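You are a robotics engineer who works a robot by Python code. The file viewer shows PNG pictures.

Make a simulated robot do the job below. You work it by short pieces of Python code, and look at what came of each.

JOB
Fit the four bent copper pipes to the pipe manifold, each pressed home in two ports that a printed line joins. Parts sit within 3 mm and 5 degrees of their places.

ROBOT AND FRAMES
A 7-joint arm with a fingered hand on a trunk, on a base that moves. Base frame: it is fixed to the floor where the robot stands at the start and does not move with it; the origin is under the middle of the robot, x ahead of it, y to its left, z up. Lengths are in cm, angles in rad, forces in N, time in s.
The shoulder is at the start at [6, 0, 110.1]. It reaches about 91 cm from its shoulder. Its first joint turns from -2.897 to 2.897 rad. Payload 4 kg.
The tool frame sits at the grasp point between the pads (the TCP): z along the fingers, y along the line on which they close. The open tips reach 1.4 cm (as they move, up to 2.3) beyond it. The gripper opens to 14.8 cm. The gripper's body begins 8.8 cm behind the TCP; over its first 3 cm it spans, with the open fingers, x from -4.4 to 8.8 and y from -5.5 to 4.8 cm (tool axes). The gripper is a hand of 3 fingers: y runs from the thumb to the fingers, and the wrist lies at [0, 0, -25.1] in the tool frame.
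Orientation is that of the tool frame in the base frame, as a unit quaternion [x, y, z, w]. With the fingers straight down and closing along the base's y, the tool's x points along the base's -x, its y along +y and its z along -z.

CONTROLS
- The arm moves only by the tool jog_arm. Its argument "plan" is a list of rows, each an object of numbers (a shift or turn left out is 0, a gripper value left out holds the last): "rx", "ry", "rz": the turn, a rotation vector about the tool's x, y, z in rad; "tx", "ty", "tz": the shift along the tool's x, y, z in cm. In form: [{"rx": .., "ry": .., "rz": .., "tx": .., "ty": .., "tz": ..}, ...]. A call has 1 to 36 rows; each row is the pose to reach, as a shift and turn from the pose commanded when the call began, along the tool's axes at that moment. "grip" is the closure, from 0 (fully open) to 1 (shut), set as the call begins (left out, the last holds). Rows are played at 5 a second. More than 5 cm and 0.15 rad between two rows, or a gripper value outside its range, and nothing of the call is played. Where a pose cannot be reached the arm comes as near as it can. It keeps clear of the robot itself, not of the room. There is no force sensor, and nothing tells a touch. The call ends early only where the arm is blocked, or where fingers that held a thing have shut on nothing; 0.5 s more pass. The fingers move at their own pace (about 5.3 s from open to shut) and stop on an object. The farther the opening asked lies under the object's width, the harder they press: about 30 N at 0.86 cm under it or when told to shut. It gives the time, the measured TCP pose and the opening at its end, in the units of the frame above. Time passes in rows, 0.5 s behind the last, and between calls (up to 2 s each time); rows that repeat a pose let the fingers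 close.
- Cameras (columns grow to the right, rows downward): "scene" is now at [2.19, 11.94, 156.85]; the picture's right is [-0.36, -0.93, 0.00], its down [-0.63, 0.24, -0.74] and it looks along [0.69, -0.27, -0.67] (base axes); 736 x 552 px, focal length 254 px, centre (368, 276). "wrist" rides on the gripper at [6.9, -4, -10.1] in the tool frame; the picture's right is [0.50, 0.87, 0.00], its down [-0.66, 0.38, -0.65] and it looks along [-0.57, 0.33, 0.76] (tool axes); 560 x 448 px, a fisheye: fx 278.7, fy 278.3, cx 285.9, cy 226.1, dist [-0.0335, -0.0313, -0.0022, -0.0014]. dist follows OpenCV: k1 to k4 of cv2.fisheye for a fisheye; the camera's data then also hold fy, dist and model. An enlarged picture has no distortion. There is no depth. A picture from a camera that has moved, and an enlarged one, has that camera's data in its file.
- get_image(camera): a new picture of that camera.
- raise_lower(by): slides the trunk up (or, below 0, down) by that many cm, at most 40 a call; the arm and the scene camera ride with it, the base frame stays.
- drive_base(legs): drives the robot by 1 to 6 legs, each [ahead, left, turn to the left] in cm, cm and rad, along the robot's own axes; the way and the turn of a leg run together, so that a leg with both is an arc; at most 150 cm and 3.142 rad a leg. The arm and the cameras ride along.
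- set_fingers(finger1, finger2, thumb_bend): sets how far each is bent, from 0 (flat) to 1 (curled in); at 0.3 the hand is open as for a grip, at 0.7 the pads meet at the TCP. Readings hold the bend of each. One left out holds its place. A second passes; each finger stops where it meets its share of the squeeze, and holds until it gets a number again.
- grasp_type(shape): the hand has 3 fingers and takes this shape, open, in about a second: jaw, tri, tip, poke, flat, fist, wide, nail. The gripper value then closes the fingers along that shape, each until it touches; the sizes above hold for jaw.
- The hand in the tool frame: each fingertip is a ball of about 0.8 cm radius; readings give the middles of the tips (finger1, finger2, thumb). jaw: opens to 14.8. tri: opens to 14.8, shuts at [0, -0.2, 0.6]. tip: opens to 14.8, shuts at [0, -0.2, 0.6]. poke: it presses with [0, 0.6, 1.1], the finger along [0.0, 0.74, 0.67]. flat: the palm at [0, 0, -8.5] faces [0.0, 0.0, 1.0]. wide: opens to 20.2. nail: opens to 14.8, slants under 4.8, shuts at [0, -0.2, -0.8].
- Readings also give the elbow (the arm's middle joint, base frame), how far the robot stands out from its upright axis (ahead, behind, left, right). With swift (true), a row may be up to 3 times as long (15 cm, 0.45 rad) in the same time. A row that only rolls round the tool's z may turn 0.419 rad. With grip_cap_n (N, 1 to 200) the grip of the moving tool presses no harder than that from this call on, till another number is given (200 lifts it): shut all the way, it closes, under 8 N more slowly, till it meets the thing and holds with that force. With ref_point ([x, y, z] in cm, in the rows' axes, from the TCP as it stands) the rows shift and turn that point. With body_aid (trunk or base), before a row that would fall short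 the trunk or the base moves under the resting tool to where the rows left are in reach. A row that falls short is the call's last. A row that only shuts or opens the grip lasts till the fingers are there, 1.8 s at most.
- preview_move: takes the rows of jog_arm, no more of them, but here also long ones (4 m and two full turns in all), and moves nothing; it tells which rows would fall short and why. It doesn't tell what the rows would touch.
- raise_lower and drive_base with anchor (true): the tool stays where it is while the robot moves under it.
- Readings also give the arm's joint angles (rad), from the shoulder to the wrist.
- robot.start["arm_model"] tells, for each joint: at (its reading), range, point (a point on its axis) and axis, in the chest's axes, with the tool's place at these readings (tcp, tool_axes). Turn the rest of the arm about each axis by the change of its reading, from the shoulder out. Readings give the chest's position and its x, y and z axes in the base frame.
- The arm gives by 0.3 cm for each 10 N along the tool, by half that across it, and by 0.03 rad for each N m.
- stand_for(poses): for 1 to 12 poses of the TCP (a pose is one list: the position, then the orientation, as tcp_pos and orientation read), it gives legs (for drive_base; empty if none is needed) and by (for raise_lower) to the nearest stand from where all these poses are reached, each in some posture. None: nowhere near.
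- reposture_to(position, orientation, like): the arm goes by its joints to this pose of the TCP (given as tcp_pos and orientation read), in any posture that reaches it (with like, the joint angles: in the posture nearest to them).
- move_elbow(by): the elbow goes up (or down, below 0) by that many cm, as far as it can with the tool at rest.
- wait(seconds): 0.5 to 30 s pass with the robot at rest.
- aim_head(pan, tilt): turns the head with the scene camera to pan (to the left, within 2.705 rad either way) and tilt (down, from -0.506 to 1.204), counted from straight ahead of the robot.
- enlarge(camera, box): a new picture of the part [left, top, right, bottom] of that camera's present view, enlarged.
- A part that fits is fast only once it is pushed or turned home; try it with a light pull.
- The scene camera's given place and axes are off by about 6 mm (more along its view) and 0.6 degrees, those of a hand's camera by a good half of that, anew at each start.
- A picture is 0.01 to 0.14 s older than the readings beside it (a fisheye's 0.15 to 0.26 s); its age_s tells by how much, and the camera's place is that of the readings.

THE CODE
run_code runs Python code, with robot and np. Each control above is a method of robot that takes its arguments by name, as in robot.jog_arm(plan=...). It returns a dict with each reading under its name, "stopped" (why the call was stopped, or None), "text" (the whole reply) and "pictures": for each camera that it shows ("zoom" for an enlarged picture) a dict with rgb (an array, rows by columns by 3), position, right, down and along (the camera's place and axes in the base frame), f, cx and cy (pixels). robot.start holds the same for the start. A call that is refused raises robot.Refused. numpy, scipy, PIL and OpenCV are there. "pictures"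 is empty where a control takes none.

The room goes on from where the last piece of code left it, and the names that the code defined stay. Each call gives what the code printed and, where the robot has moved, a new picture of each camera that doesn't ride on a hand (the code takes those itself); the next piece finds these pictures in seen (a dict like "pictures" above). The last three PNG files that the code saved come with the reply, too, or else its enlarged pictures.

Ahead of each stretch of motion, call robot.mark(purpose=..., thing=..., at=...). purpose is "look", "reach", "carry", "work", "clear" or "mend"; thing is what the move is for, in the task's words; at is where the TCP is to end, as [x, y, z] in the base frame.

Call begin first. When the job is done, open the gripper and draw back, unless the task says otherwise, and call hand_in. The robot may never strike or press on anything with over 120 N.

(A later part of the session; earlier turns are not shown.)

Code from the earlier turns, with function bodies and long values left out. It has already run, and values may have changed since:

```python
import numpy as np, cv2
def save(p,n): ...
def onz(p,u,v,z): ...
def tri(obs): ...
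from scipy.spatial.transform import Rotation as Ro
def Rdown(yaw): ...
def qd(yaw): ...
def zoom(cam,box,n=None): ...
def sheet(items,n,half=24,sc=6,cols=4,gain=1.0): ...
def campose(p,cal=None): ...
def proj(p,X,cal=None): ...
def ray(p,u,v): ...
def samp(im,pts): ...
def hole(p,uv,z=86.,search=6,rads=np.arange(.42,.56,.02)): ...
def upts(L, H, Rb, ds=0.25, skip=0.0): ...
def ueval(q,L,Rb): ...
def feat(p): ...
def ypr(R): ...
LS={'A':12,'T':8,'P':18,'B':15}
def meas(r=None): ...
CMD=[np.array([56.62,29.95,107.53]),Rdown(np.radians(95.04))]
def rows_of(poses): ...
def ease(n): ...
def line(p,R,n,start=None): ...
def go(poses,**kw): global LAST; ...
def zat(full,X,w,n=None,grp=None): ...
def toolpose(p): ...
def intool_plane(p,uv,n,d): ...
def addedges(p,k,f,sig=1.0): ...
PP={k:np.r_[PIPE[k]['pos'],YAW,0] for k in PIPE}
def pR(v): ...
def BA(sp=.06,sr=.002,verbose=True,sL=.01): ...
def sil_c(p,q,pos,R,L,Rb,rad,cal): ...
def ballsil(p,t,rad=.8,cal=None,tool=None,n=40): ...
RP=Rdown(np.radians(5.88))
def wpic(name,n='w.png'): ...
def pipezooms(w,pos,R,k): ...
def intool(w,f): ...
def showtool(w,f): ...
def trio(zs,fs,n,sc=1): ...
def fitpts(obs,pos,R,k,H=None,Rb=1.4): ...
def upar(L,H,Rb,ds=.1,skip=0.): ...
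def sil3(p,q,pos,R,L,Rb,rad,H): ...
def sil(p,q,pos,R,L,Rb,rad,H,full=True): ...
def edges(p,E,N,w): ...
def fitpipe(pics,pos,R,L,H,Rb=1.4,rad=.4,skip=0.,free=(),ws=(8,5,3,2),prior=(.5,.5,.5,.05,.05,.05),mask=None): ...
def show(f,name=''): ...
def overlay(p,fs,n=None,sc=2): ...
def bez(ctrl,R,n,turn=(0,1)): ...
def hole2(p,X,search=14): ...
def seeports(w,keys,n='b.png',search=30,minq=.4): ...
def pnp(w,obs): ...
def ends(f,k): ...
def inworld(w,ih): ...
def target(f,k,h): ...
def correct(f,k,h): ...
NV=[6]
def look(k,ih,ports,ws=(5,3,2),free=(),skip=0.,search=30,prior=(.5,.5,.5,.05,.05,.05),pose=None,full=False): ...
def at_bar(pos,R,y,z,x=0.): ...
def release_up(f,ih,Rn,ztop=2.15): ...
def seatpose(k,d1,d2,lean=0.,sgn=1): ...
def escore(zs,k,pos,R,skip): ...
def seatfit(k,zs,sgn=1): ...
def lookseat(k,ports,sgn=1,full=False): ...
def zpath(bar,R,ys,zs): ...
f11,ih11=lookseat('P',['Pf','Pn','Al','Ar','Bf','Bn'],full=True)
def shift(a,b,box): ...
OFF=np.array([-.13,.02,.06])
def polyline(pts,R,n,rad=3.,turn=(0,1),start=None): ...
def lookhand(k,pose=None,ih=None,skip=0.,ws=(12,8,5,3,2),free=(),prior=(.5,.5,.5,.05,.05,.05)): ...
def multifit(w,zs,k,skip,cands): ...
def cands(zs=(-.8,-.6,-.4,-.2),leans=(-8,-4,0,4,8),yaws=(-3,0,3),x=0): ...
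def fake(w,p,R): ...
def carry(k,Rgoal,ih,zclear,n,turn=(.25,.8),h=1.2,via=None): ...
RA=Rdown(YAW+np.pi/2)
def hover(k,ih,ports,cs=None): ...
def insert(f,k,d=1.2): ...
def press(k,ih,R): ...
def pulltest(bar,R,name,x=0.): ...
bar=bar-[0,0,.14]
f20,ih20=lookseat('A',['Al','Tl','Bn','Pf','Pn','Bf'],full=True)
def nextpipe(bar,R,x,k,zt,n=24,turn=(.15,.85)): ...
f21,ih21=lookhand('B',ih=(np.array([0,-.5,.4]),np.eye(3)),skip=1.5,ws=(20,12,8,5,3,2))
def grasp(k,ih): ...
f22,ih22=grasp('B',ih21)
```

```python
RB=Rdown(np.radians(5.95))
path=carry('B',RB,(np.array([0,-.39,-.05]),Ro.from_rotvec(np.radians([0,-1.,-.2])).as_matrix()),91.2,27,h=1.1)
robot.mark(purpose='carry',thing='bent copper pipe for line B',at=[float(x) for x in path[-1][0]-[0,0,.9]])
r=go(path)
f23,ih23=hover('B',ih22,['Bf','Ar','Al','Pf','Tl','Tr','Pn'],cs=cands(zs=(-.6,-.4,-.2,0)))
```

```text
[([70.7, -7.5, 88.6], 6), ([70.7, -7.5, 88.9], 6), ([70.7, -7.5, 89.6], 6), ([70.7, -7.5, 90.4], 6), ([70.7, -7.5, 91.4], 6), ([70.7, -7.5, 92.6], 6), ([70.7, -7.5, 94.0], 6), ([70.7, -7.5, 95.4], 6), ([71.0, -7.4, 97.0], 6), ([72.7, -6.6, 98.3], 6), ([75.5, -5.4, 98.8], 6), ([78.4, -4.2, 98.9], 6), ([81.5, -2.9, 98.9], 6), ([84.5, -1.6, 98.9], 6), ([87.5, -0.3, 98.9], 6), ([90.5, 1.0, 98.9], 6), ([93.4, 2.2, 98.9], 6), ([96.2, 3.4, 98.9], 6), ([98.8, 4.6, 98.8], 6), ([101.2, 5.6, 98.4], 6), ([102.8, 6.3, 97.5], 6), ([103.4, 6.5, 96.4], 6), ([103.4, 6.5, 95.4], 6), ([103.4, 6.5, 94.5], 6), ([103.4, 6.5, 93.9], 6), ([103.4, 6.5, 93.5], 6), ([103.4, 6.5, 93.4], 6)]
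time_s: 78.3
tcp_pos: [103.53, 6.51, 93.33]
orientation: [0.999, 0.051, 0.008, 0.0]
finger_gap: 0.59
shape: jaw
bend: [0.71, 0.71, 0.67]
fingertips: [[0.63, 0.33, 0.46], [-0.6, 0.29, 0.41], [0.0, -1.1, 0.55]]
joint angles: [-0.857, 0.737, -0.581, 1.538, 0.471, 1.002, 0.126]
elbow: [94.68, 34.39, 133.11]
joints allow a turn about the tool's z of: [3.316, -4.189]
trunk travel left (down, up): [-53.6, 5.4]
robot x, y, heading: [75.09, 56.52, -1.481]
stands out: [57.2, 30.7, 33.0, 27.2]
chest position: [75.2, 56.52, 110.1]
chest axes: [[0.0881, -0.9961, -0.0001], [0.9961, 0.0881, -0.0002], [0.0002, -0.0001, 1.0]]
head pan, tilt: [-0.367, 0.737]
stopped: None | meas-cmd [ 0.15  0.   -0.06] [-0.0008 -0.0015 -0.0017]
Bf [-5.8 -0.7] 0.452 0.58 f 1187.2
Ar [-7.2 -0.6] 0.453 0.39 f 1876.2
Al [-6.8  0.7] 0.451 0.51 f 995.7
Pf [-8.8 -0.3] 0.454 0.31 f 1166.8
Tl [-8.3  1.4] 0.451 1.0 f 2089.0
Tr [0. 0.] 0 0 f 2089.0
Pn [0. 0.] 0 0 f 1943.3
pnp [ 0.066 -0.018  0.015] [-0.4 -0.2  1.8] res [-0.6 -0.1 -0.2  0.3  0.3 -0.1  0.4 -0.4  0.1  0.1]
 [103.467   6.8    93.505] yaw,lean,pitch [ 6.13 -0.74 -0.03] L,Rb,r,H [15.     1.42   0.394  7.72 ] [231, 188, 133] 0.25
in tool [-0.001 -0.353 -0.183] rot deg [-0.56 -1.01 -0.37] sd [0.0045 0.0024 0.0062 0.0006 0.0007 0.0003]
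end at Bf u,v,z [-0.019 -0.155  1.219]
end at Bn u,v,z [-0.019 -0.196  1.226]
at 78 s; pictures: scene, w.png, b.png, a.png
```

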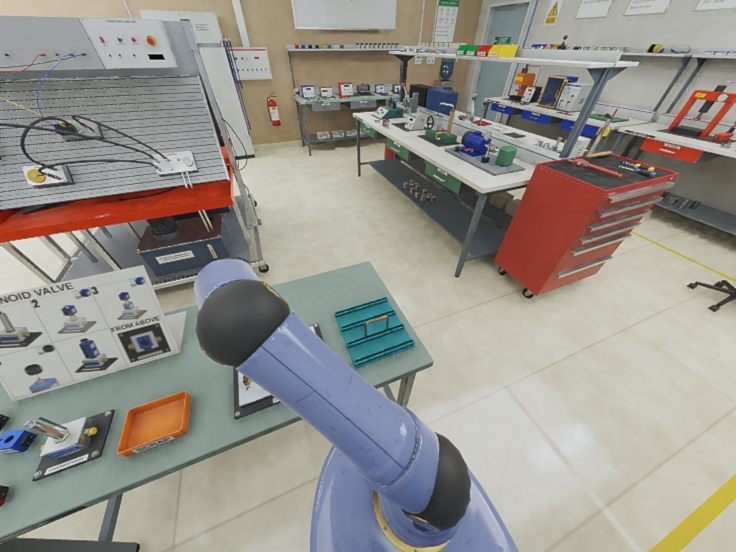

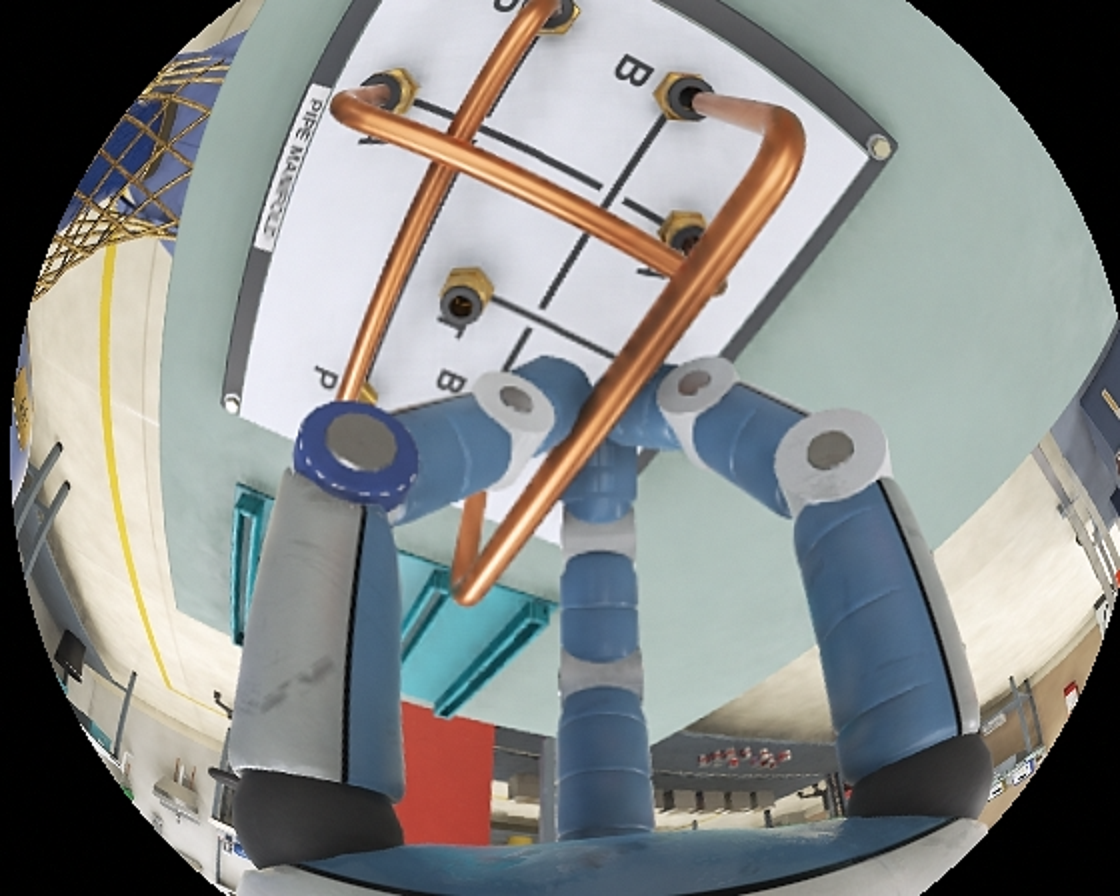

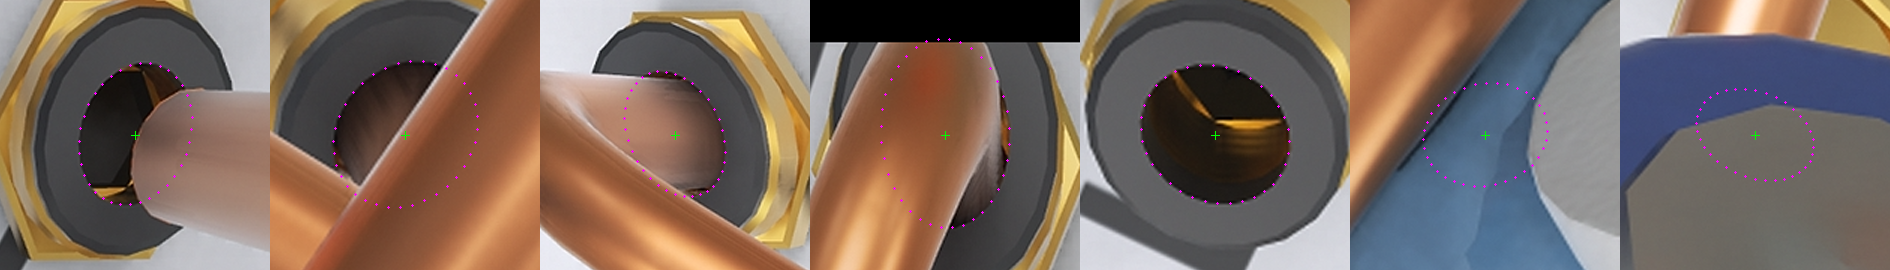

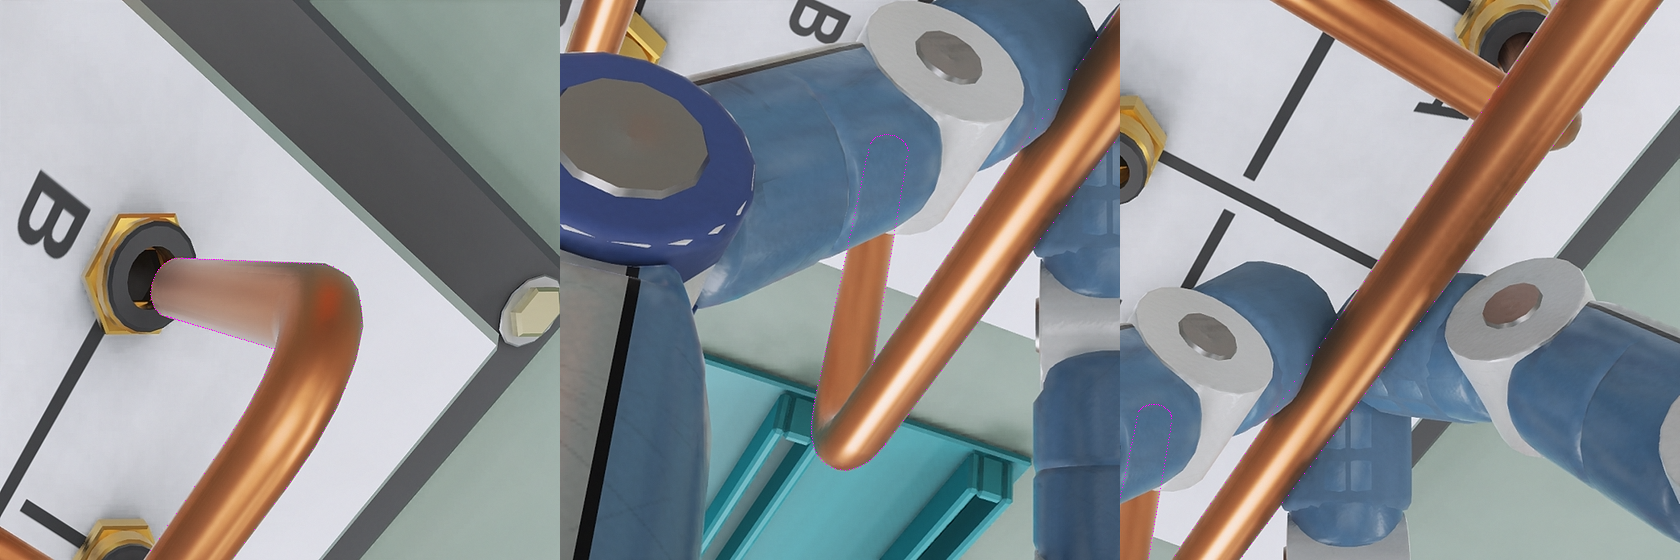

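```python
r=go(line(*correct(f23,'B',.28),5))
f24,ih24=look('B',ih23,['Bf','Ar','Al','Pf','Tl'],search=40,free=('H',),ws=(8,5,3,2))
```

```text
time_s: 79.7
tcp_pos: [103.43, 6.6, 92.44]
orientation: [0.999, 0.051, 0.009, -0.003]
finger_gap: 0.59
shape: jaw
bend: [0.71, 0.71, 0.67]
fingertips: [[0.63, 0.33, 0.46], [-0.6, 0.29, 0.41], [0.0, -1.1, 0.55]]
joint angles: [-0.846, 0.75, -0.569, 1.539, 0.48, 0.991, 0.119]
elbow: [94.7, 33.98, 132.56]
joints allow a turn about the tool's z of: [3.316, -4.189]
trunk travel left (down, up): [-53.6, 5.4]
robot x, y, heading: [75.09, 56.52, -1.481]
stands out: [57.2, 30.7, 33.0, 27.2]
chest position: [75.2, 56.51, 110.1]
chest axes: [[0.0881, -0.9961, -0.0002], [0.9961, 0.0881, -0.0002], [0.0002, -0.0002, 1.0]]
head pan, tilt: [-0.367, 0.737]
stopped: None | meas-cmd [ 0.04  0.01 -0.01] [-0.0077  0.0004 -0.0045]
Bf [-3.8 11.4] 0.451 0.49 f 1180.8
Ar [0. 0.] 0 0 f 1899.2
Al [-5.1 11.3] 0.451 0.61 f 1006.8
Pf [-6.2 13.6] 0.451 0.31 f 1170.6
Tl [-6.5 18.4] 0.45 1.0 f 2089.0
pnp [ 0.047 -0.135  0.042] [ 1.8 -0.1  1.1] res [-0.5  0.3 -0.  -0.3  0.1 -0.1  0.2 -0. ]
 [103.531   6.917  92.583] yaw,lean,pitch [ 6.17 -0.21  0.1 ] L,Rb,r,H [15.     1.42   0.394  7.736] [231, 194, 135] 0.25
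in tool [-0.004 -0.353 -0.194] rot deg [-0.59 -1.   -0.41] sd [0.0044 0.0027 0.0068 0.0008 0.0008 0.0003 0.0353]
end at Bf u,v,z [0.073 0.032 0.296]
end at Bn u,v,z [ 0.073 -0.019  0.271]
at 80 s; pictures: scene, b.png, a.png
```

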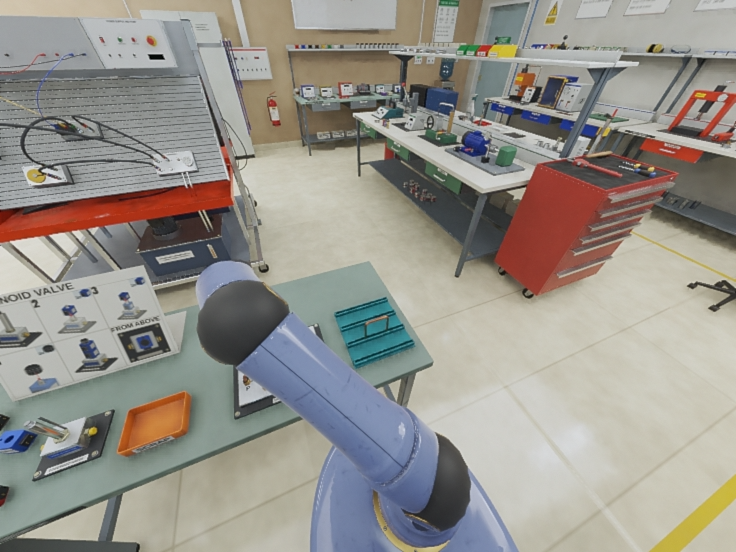

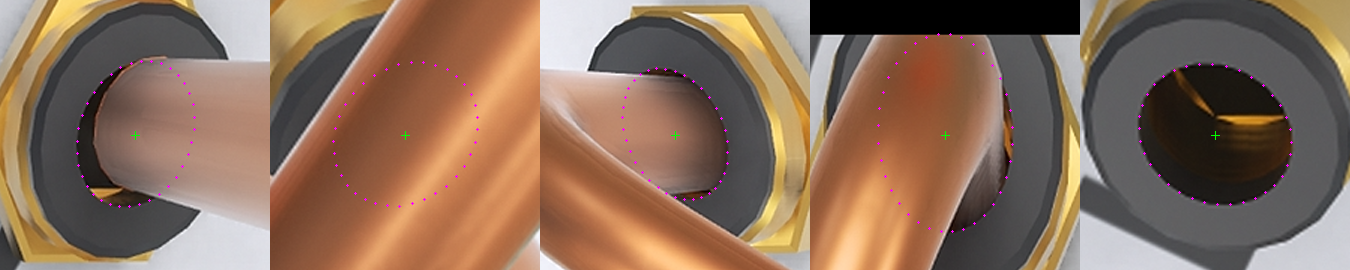

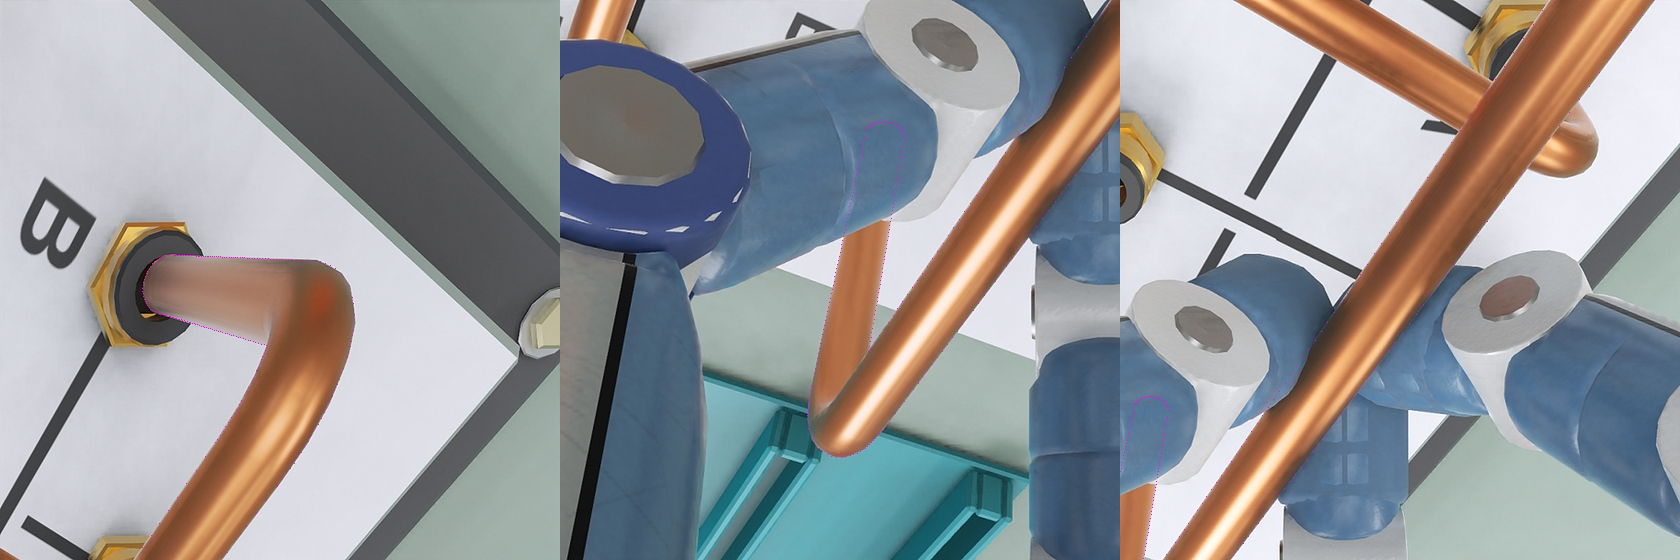

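```python
r=insert(f24,'B')
f25,ih25=look('B',ih24,['Bf','Ar','Al','Pf','Tl'],search=40,skip=1.6,ws=(16,12,8,5,3,2))
```

```text
time_s: 81.6
tcp_pos: [103.34, 6.67, 90.93]
orientation: [0.999, 0.046, 0.007, -0.011]
finger_gap: 0.59
shape: jaw
bend: [0.71, 0.71, 0.67]
fingertips: [[0.63, 0.33, 0.46], [-0.6, 0.29, 0.41], [0.0, -1.1, 0.55]]
joint angles: [-0.836, 0.78, -0.557, 1.534, 0.49, 0.979, 0.12]
elbow: [95.02, 33.3, 131.79]
joints allow a turn about the tool's z of: [3.316, -4.189]
trunk travel left (down, up): [-53.6, 5.4]
robot x, y, heading: [75.09, 56.52, -1.481]
stands out: [57.4, 30.7, 33.0, 27.2]
chest position: [75.2, 56.52, 110.1]
chest axes: [[0.0881, -0.9961, -0.0001], [0.9961, 0.0881, -0.0002], [0.0002, -0.0001, 1.0]]
head pan, tilt: [-0.367, 0.737]
stopped: None | meas-cmd [ 0.01  0.12 -0.03] [ 0.0048 -0.0011  0.0021]
Bf [-14.1  -1.6] 0.449 0.61 f 1155.7
Ar [ 24.2 -11.3] 0.431 0.11 f 1926.1
Al [-8.5 -0.2] 0.449 0.62 f 973.4
Pf [-14.2   4.6] 0.432 0.25 f 1170.6
Tl [-14.1  -5.3] 0.449 1.0 f 2089.0
pnp [ 0.113  0.051 -0.064] [-0.6  0.7  1.2] res [-0.   0.1 -0.  -0.3  0.1  0.1]
 [103.415   6.794  91.195] yaw,lean,pitch [5.72 0.64 0.49] L,Rb,r,H [15.     1.42   0.394  7.72 ] [173, 190, 134] 0.25
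in tool [-0.006 -0.351 -0.212] rot deg [-0.26 -0.29 -0.44] sd [0.0048 0.0026 0.0067 0.0009 0.001  0.0003]
end at Bf u,v,z [-0.002 -0.024 -1.024]
end at Bn u,v,z [-0.001  0.042 -1.152]
at 82 s; pictures: scene, b.png, a.png
```

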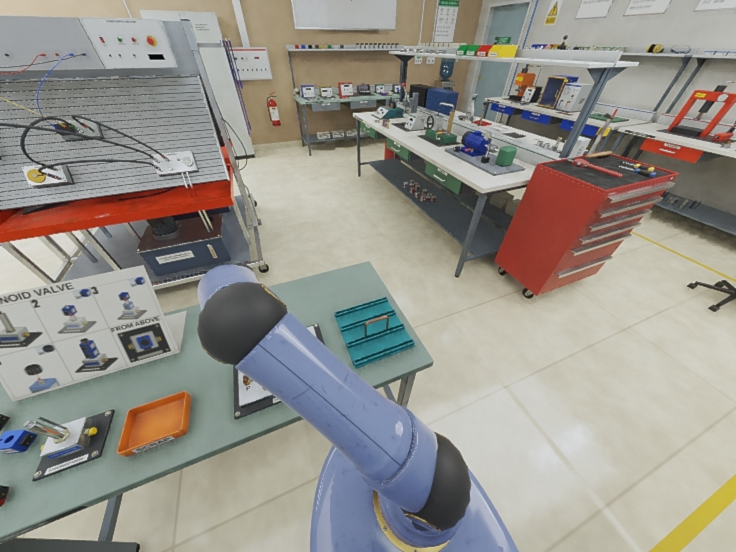

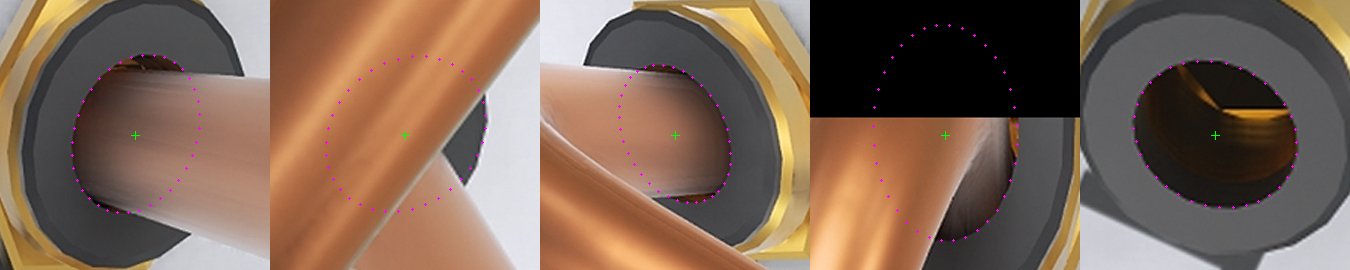

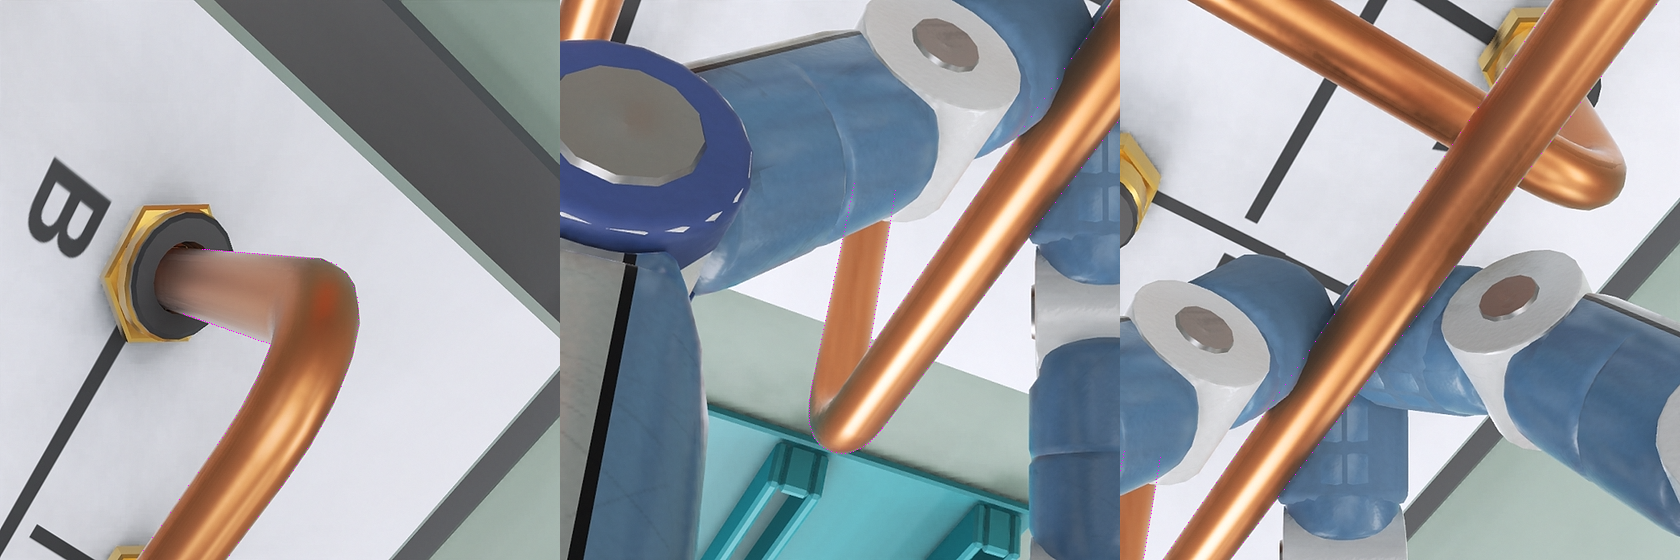

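```python
path=release_up(f25,(ih25[0]+[.05,-.07,0],ih25[1]),RB,ztop=1.7)
robot.mark(purpose='reach',thing='top of the B pipe, to press it home',at=[float(x) for x in path[-1][0]])
r=go(path,grip=.8)
f26,ih26=lookseat('B',['Bf','Ar','Al','Pf','Tl','Tr'],full=True)
```

```text
time_s: 84.4
tcp_pos: [103.46, 6.44, 92.84]
orientation: [0.999, 0.052, 0.0, -0.002]
finger_gap: 2.97
shape: jaw
bend: [0.62, 0.62, 0.62]
fingertips: [[2.04, 1.12, 0.58], [-2.01, 1.15, 0.65], [-0.01, -2.25, 0.63]]
joint angles: [-0.853, 0.754, -0.574, 1.52, 0.459, 1.007, 0.141]
elbow: [94.92, 34.14, 132.31]
joints allow a turn about the tool's z of: [3.316, -4.189]
trunk travel left (down, up): [-53.6, 5.4]
robot x, y, heading: [75.09, 56.52, -1.481]
stands out: [57.3, 30.7, 33.3, 27.2]
chest position: [75.21, 56.53, 110.1]
chest axes: [[0.0881, -0.9961, -0.0001], [0.9961, 0.0881, -0.0003], [0.0003, -0.0001, 1.0]]
head pan, tilt: [-0.367, 0.737]
stopped: None | meas-cmd [ 0.07  0.02 -0.04] [ 0.004   0.0002 -0.0002]
Bf [-0.5 -1.9] 0.449 0.36 f 1156.9
Ar [ 1.6 -3.4] 0.431 0.29 f 1882.7
Al [-3.4  0.2] 0.454 0.61 f 969.0
Pf [-3.4 -1.4] 0.452 0.32 f 1166.8
Tl [-2.1  2.5] 0.451 1.0 f 2089.0
Tr [0.9 0.6] 0.451 0.97 f 2089.0
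pnp [-0.004 -0.026  0.037] [-0.3 -0.1  2.9] res [-0.6  0.2  0.1  0.3 -0.  -0.7  0.6 -0.2 -0.4  0.4]
init [26.73  1.6   0.  ]
 [103.447   6.91   90.717] yaw,lean,pitch [ 5.95 -0.01  0.14] L,Rb,r,H [15.     1.42   0.394  7.72 ] [167, 183, 165] 0.23
in tool [-0.018 -0.513  1.962] rot deg [-0.12  0.13 -0.22] sd [0.0054 0.0023 0.0075 0.0008 0.0012 0.0003]
end at Bf u,v,z [-0.006  0.03  -1.549]
end at Bn u,v,z [-0.006  0.037 -1.584]
at 84 s; pictures: scene, w.png, b.png, a.png
```

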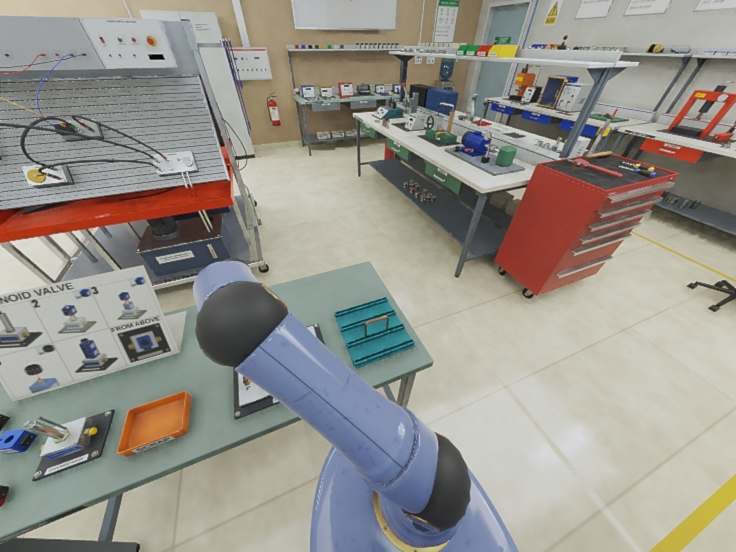

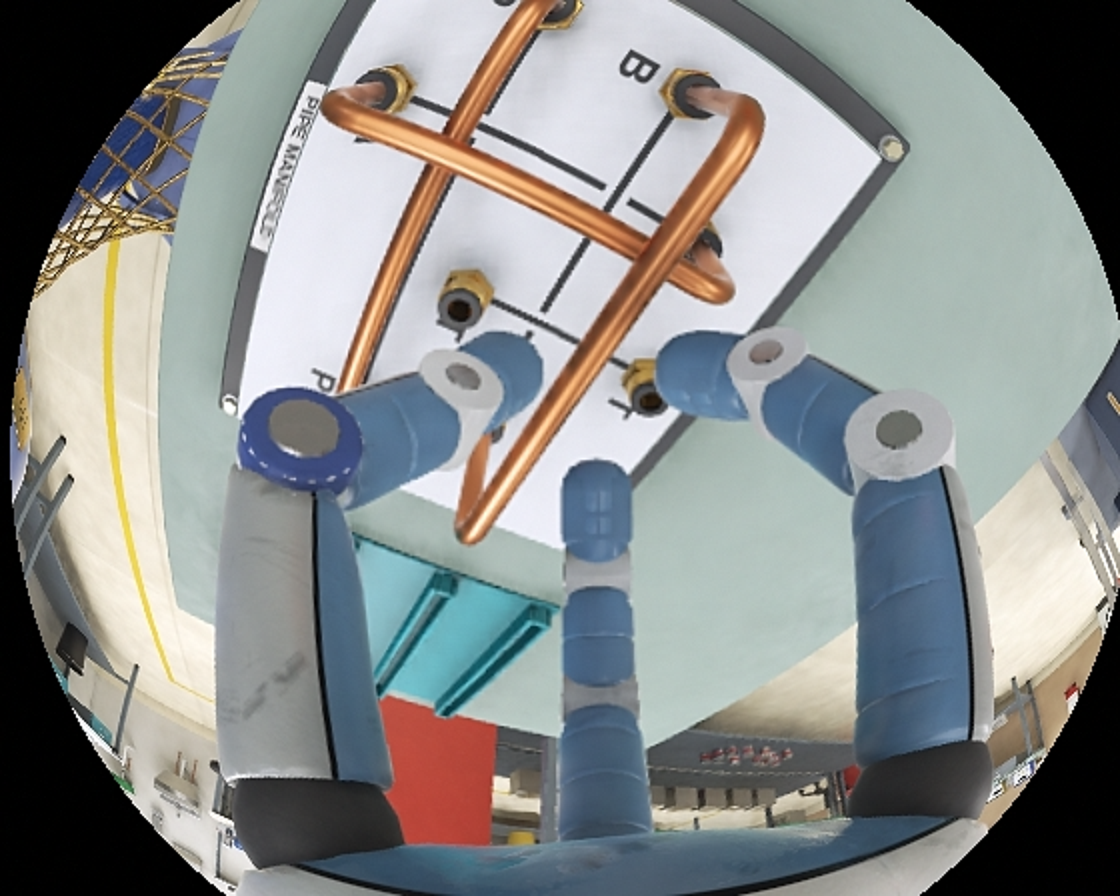

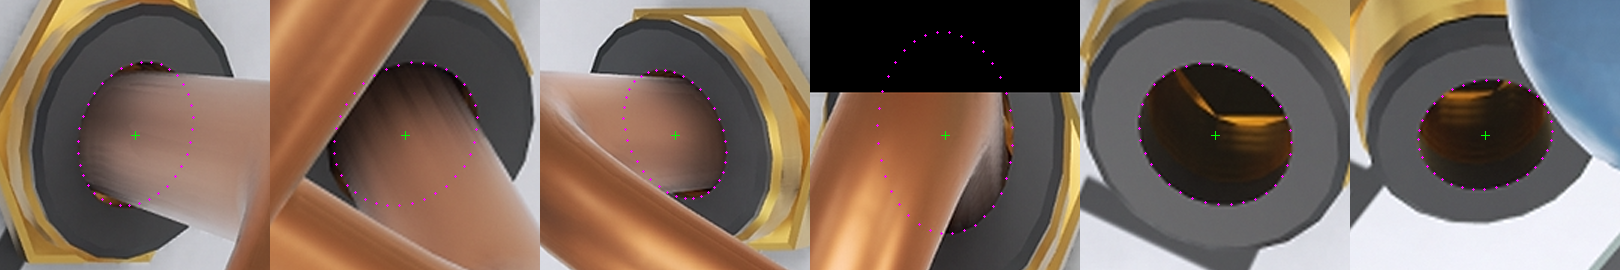

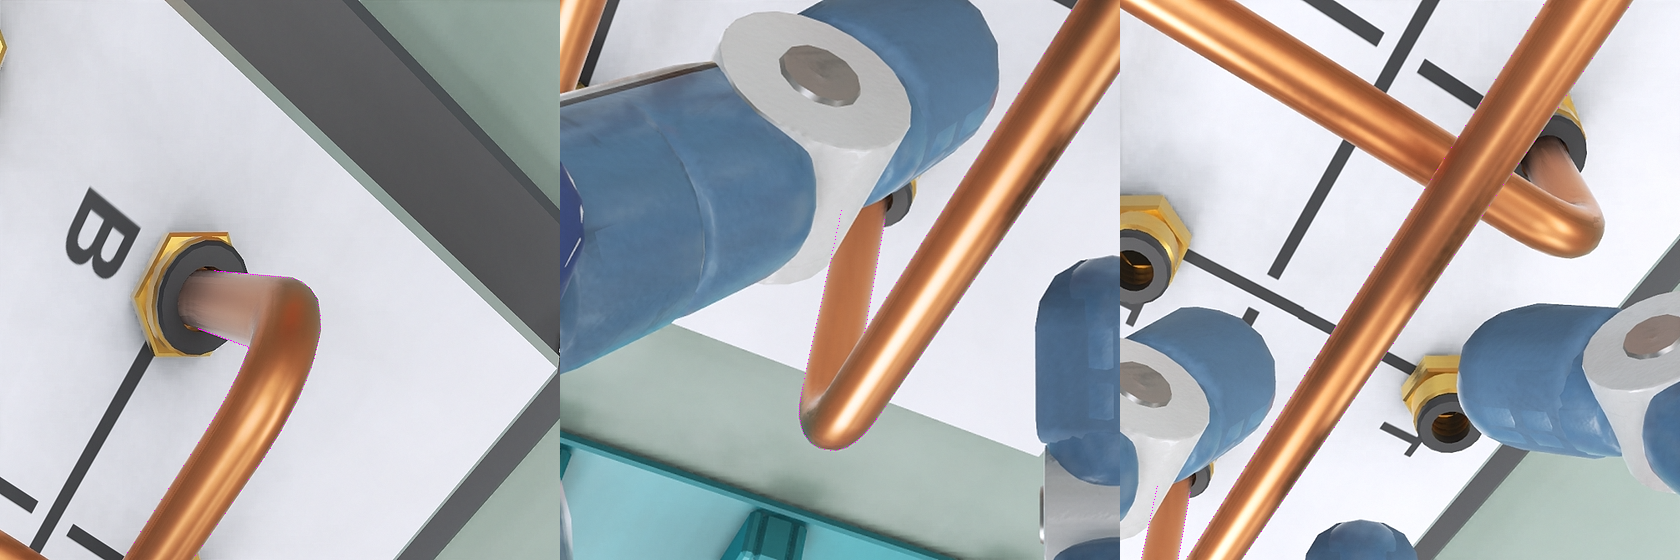

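```python
bar=press('B',ih26,RB)
f27,ih27=lookseat('B',['Bf','Ar','Al','Pf','Tl'])
```

```text
time_s: 87.5
tcp_pos: [103.49, 6.66, 92.29]
orientation: [0.999, 0.052, 0.002, -0.001]
finger_gap: 0.0
shape: jaw
bend: [0.69, 0.7, 0.7]
fingertips: [[0.65, 0.61, 0.65], [-0.47, 0.44, 0.76], [0.02, -0.54, 0.52]]
joint angles: [-0.853, 0.757, -0.565, 1.534, 0.463, 0.988, 0.138]
elbow: [95.23, 34.07, 132.51]
joints allow a turn about the tool's z of: [3.316, -4.189]
trunk travel left (down, up): [-53.6, 5.4]
robot x, y, heading: [75.09, 56.53, -1.481]
stands out: [57.0, 30.7, 33.2, 27.2]
chest position: [75.03, 56.69, 110.0]
chest axes: [[0.0882, -0.9961, 0.0013], [0.9961, 0.0882, 0.0004], [-0.0006, 0.0013, 1.0]]
head pan, tilt: [-0.367, 0.737]
stopped: None | meas-cmd [ 0.15 -0.05  0.85] [ 0.0018  0.0041 -0.0002]
Bf [-6.8  9.7] 0.451 0.57 f 1163.1
Ar [-6.8 11.1] 0.431 0.19 f 1889.3
Al [-8.   9.4] 0.452 0.61 f 990.2
Pf [-10.1  11.4] 0.452 0.29 f 1176.9
Tl [-10.7  15.6] 0.45 1.0 f 2089.0
pnp [ 0.072 -0.123  0.038] [1.1 0.5 1.1] res [-0.4  0.1  0.2 -0.4  0.1  0. ]
init [15.56  1.7   0.  ]
 [103.461   6.871  90.597] yaw,lean,pitch [5.99 0.06 0.24] L,Rb,r,H [15.     1.42   0.394  7.72 ] [165, 85, 85] 0.35
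in tool [-0.06  -0.204  1.59 ] rot deg [-0.08  0.1  -0.2 ] sd [0.0074 0.0045 0.0123 0.0035 0.002  0.0007]
end at Bf u,v,z [ 0.019  0.004 -1.654]
end at Bn u,v,z [ 0.019  0.001 -1.718]
at 88 s; pictures: scene, b.png, a.png
```

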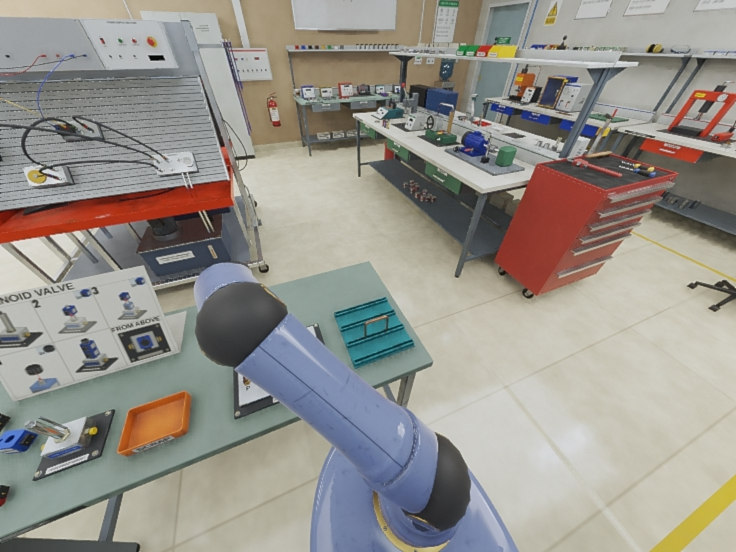

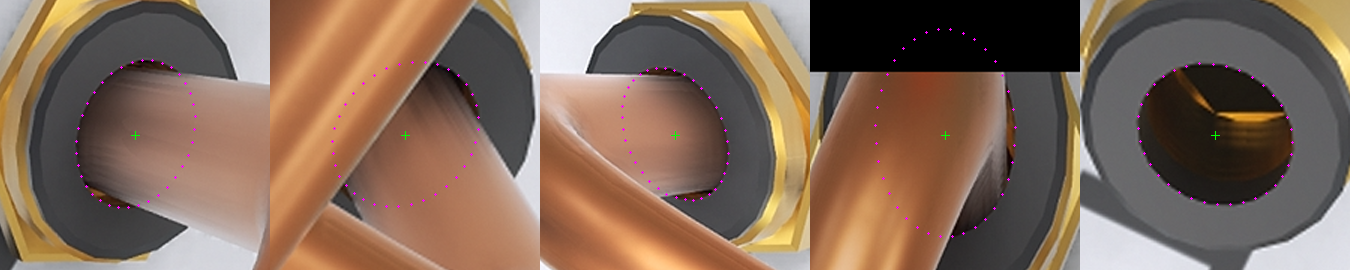

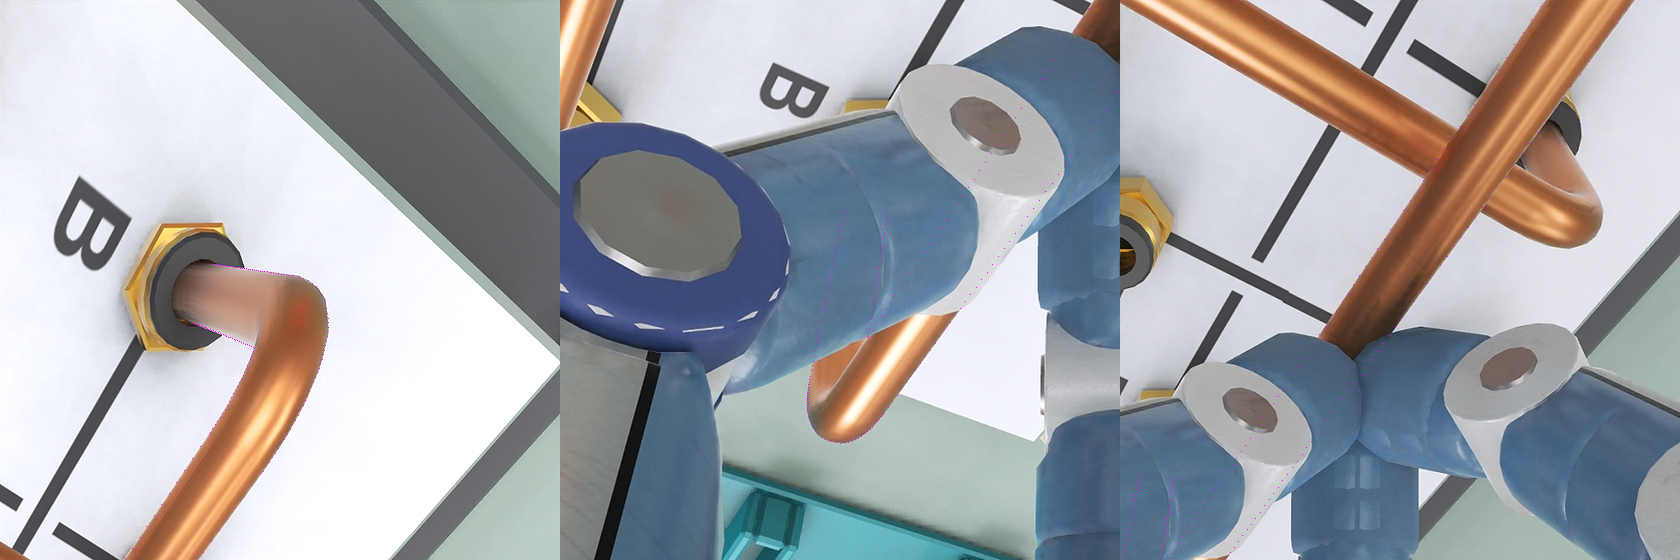

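```python
bar=bar-[0,0,.2]
r=pulltest(bar,RB,'B',x=.7)
f28,ih28=lookseat('B',['Bf','Ar','Al','Tl','Tr'],full=True)
```

```text
time_s: 89.6
tcp_pos: [102.73, 6.48, 90.28]
orientation: [0.999, 0.052, 0.0, -0.004]
finger_gap: 2.93
shape: jaw
bend: [0.62, 0.62, 0.62]
fingertips: [[1.81, 1.09, 0.58], [-1.95, 1.13, 0.59], [0.03, -2.32, 0.58]]
joint angles: [-0.829, 0.78, -0.548, 1.555, 0.471, 0.946, 0.115]
elbow: [95.14, 33.54, 132.01]
joints allow a turn about the tool's z of: [3.316, -4.189]
trunk travel left (down, up): [-53.6, 5.4]
robot x, y, heading: [75.09, 56.52, -1.481]
stands out: [57.3, 30.7, 32.5, 27.2]
chest position: [75.04, 56.53, 110.19]
chest axes: [[0.0881, -0.9961, 0.0], [0.9961, 0.0881, -0.0001], [0.0001, 0.0, 1.0]]
head pan, tilt: [-0.367, 0.737]
stopped: None | meas-cmd [ 0.06  0.02 -0.09] [ 0.008   0.0004 -0.0002]
time_s: 91.9
tcp_pos: [102.72, 6.35, 90.61]
orientation: [0.999, 0.051, 0.0, -0.004]
finger_gap: 0.53
shape: jaw
bend: [0.71, 0.71, 0.69]
fingertips: [[0.66, 0.28, 0.38], [-0.7, 0.42, 0.4], [0.02, -1.07, 0.61]]
joint angles: [-0.833, 0.773, -0.55, 1.559, 0.468, 0.949, 0.117]
elbow: [94.94, 33.28, 132.21]
joints allow a turn about the tool's z of: [3.316, -4.189]
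trunk travel left (down, up): [-53.6, 5.4]
robot x, y, heading: [75.09, 56.52, -1.481]
stands out: [57.3, 30.7, 32.5, 27.2]
chest position: [75.08, 56.48, 110.19]
chest axes: [[0.0881, -0.9961, -0.0005], [0.9961, 0.0881, -0.0005], [0.0005, -0.0005, 1.0]]
head pan, tilt: [-0.367, 0.737]
stopped: None | meas-cmd [ 0.05 -0.11 -0.36] [0.008  0.0004 0.0018]
Bf [-4.5  9. ] 0.452 0.58 f 1006.8
Ar [36.6 -6.5] 0.431 0.11 f 1835.0
Al [-5.3  8.1] 0.422 0.43 f 850.0
Tl [-9.7 19.2] 0.451 0.99 f 2089.0
Tr [0. 0.] 0 0 f 2089.0
pnp [ 0.05  -0.1    0.077] [3.9 0.6 0.7] res [ 0.2  0.6 -1.1  0.2  0.3 -0.3]
init [24.48  1.7   0.  ]
 [103.449   6.881  90.588] yaw,lean,pitch [ 6.02 -0.01  0.25] L,Rb,r,H [15.     1.42   0.394  7.72 ] [163, 161, 106] 0.25
in tool [ 0.71  -0.36  -0.181] rot deg [-0.24  0.18 -0.17] sd [0.007  0.003  0.0078 0.0012 0.0013 0.0005]
end at Bf u,v,z [ 0.009  0.011 -1.663]
end at Bn u,v,z [ 0.008 -0.001 -1.727]
at 92 s; pictures: scene, w.png, b.png, a.png
```

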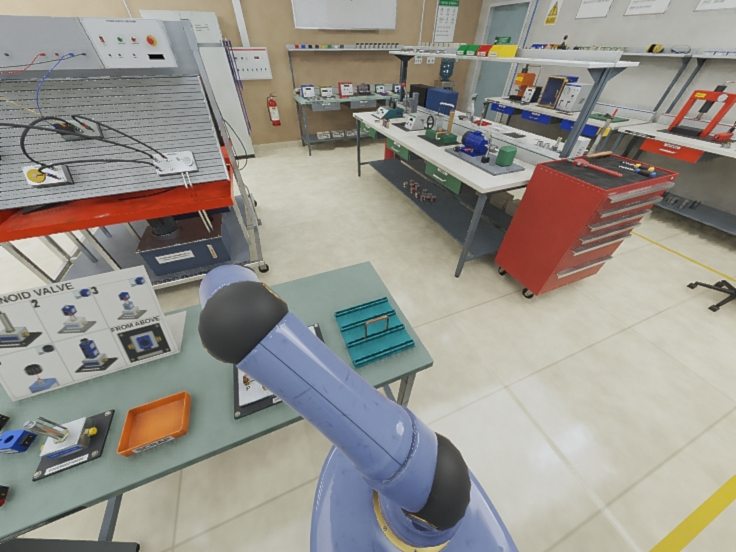

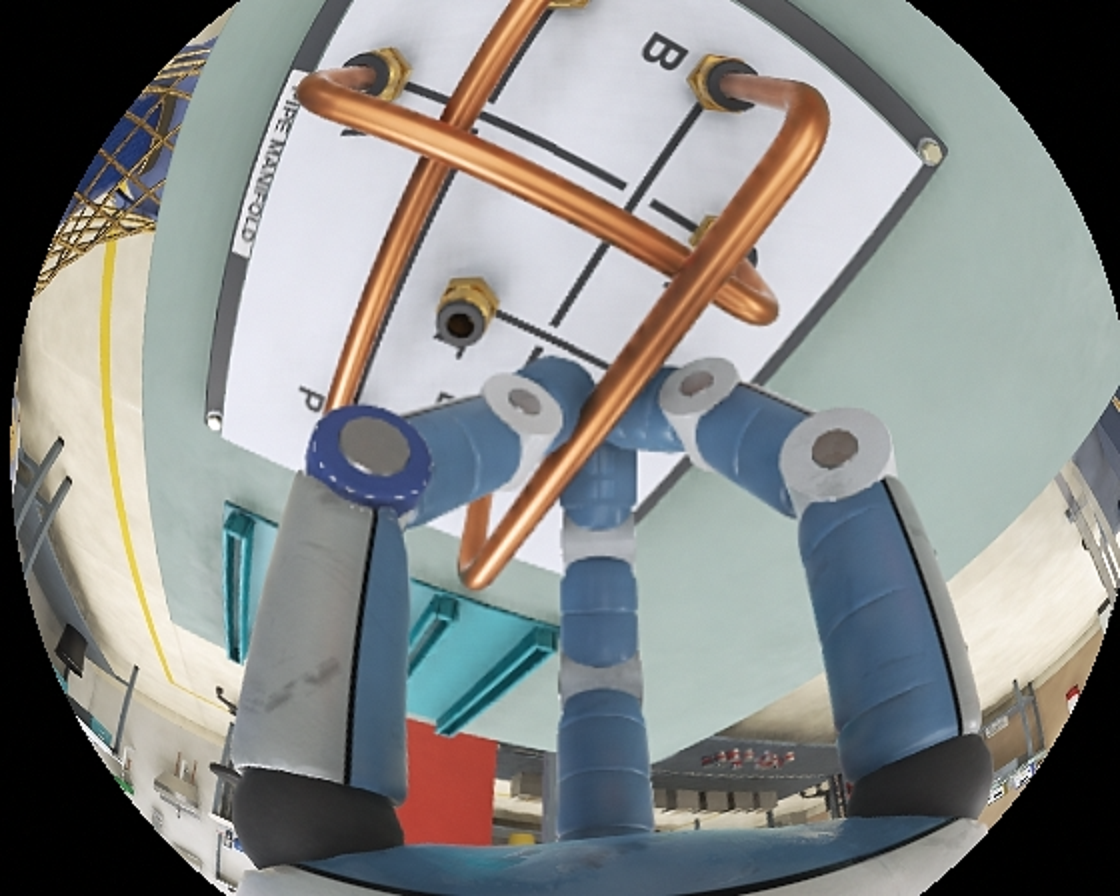

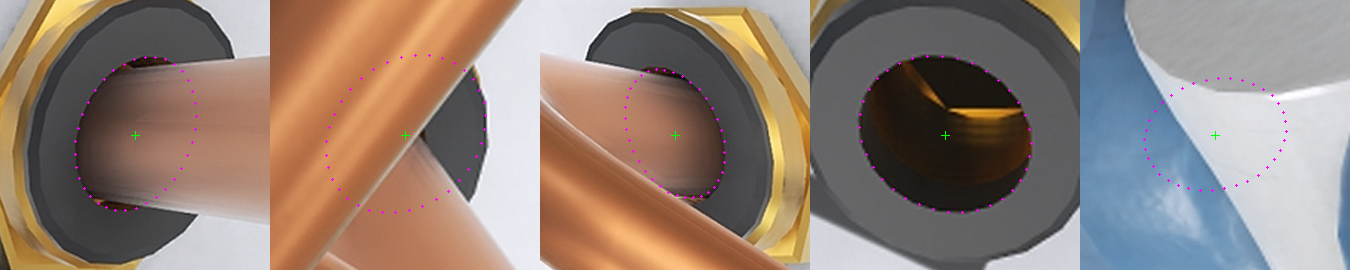

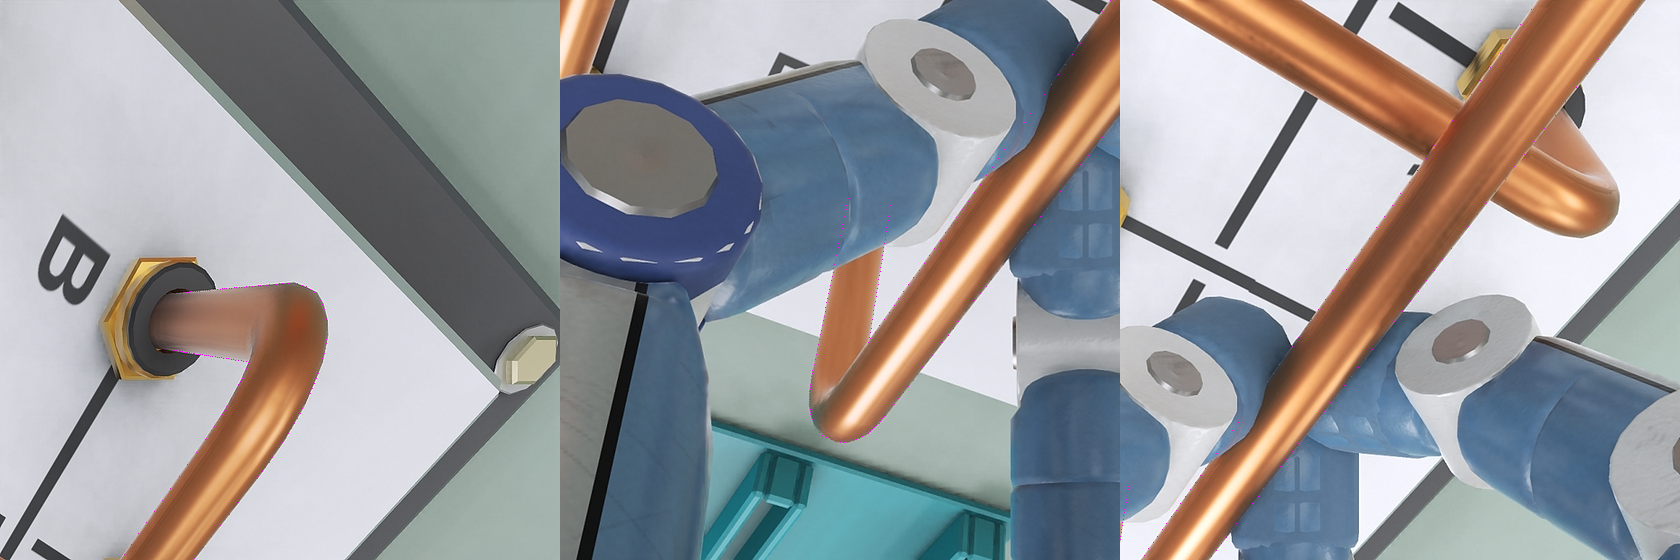

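```python
r=nextpipe(bar,RB,.7,'T',95.3,n=20)
f29,ih29=lookhand('T',ih=(np.array([0,-.5,.4]),np.eye(3)),skip=1.5,ws=(20,12,8,5,3,2))
```

```text
[([102.7, 6.4, 90.7], 6), ([102.7, 6.4, 90.6], 6), ([102.7, 6.4, 90.8], 6), ([102.7, 6.4, 91.4], 6), ([102.7, 6.4, 92.2], 6), ([102.6, 6.4, 93.3], 6), ([101.5, 6.4, 94.5], 6), ([98.9, 6.4, 95.1], 6), ([95.9, 6.4, 95.3], 6), ([92.6, 6.4, 95.3], 6), ([89.1, 6.4, 95.3], 6), ([85.6, 6.4, 95.3], 6), ([82.1, 6.4, 95.3], 6), ([78.7, 6.4, 95.3], 6), ([75.4, 6.4, 95.3], 6), ([72.4, 6.4, 95.0], 6), ([70.0, 6.4, 94.2], 6), ([69.2, 6.4, 92.9], 6), ([69.2, 6.4, 91.8], 6), ([69.2, 6.4, 91.0], 6), ([69.2, 6.4, 90.4], 6), ([69.2, 6.4, 90.2], 6)]
time_s: 96.6
tcp_pos: [69.24, 6.43, 90.26]
orientation: [0.999, 0.051, -0.001, 0.001]
finger_gap: 3.31
shape: jaw
bend: [0.61, 0.61, 0.61]
fingertips: [[2.03, 1.19, 0.6], [-2.17, 1.19, 0.58], [-0.02, -2.35, 0.62]]
joint angles: [-0.246, 0.627, -0.616, 1.876, 0.496, 0.796, -0.649]
elbow: [80.99, 28.97, 135.97]
joints allow a turn about the tool's z of: [4.189, -3.665]
trunk travel left (down, up): [-53.6, 5.4]
robot x, y, heading: [75.09, 56.52, -1.481]
stands out: [55.1, 30.7, 31.6, 27.3]
chest position: [75.04, 56.53, 110.24]
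chest axes: [[0.0881, -0.9961, 0.0], [0.9961, 0.0881, -0.0001], [0.0001, 0.0, 1.0]]
head pan, tilt: [-0.367, 0.737]
stopped: None | meas-cmd [0.03 0.04 0.04] [-0.0019 -0.0021  0.0006]
 [69.234  6.907 89.733] yaw,lean,pitch [6.09 0.24 0.11] L,Rb,r,H [8.    1.42  0.394 9.52 ] [232, 185, 309] 0.26
in tool [ 0.09  -0.541  0.491] rot deg [ 0.35  0.17 -0.3 ] sd [0.0029 0.0027 0.0069 0.0012 0.001  0.0005]
at 97 s; pictures: scene, w.png, a.png
```

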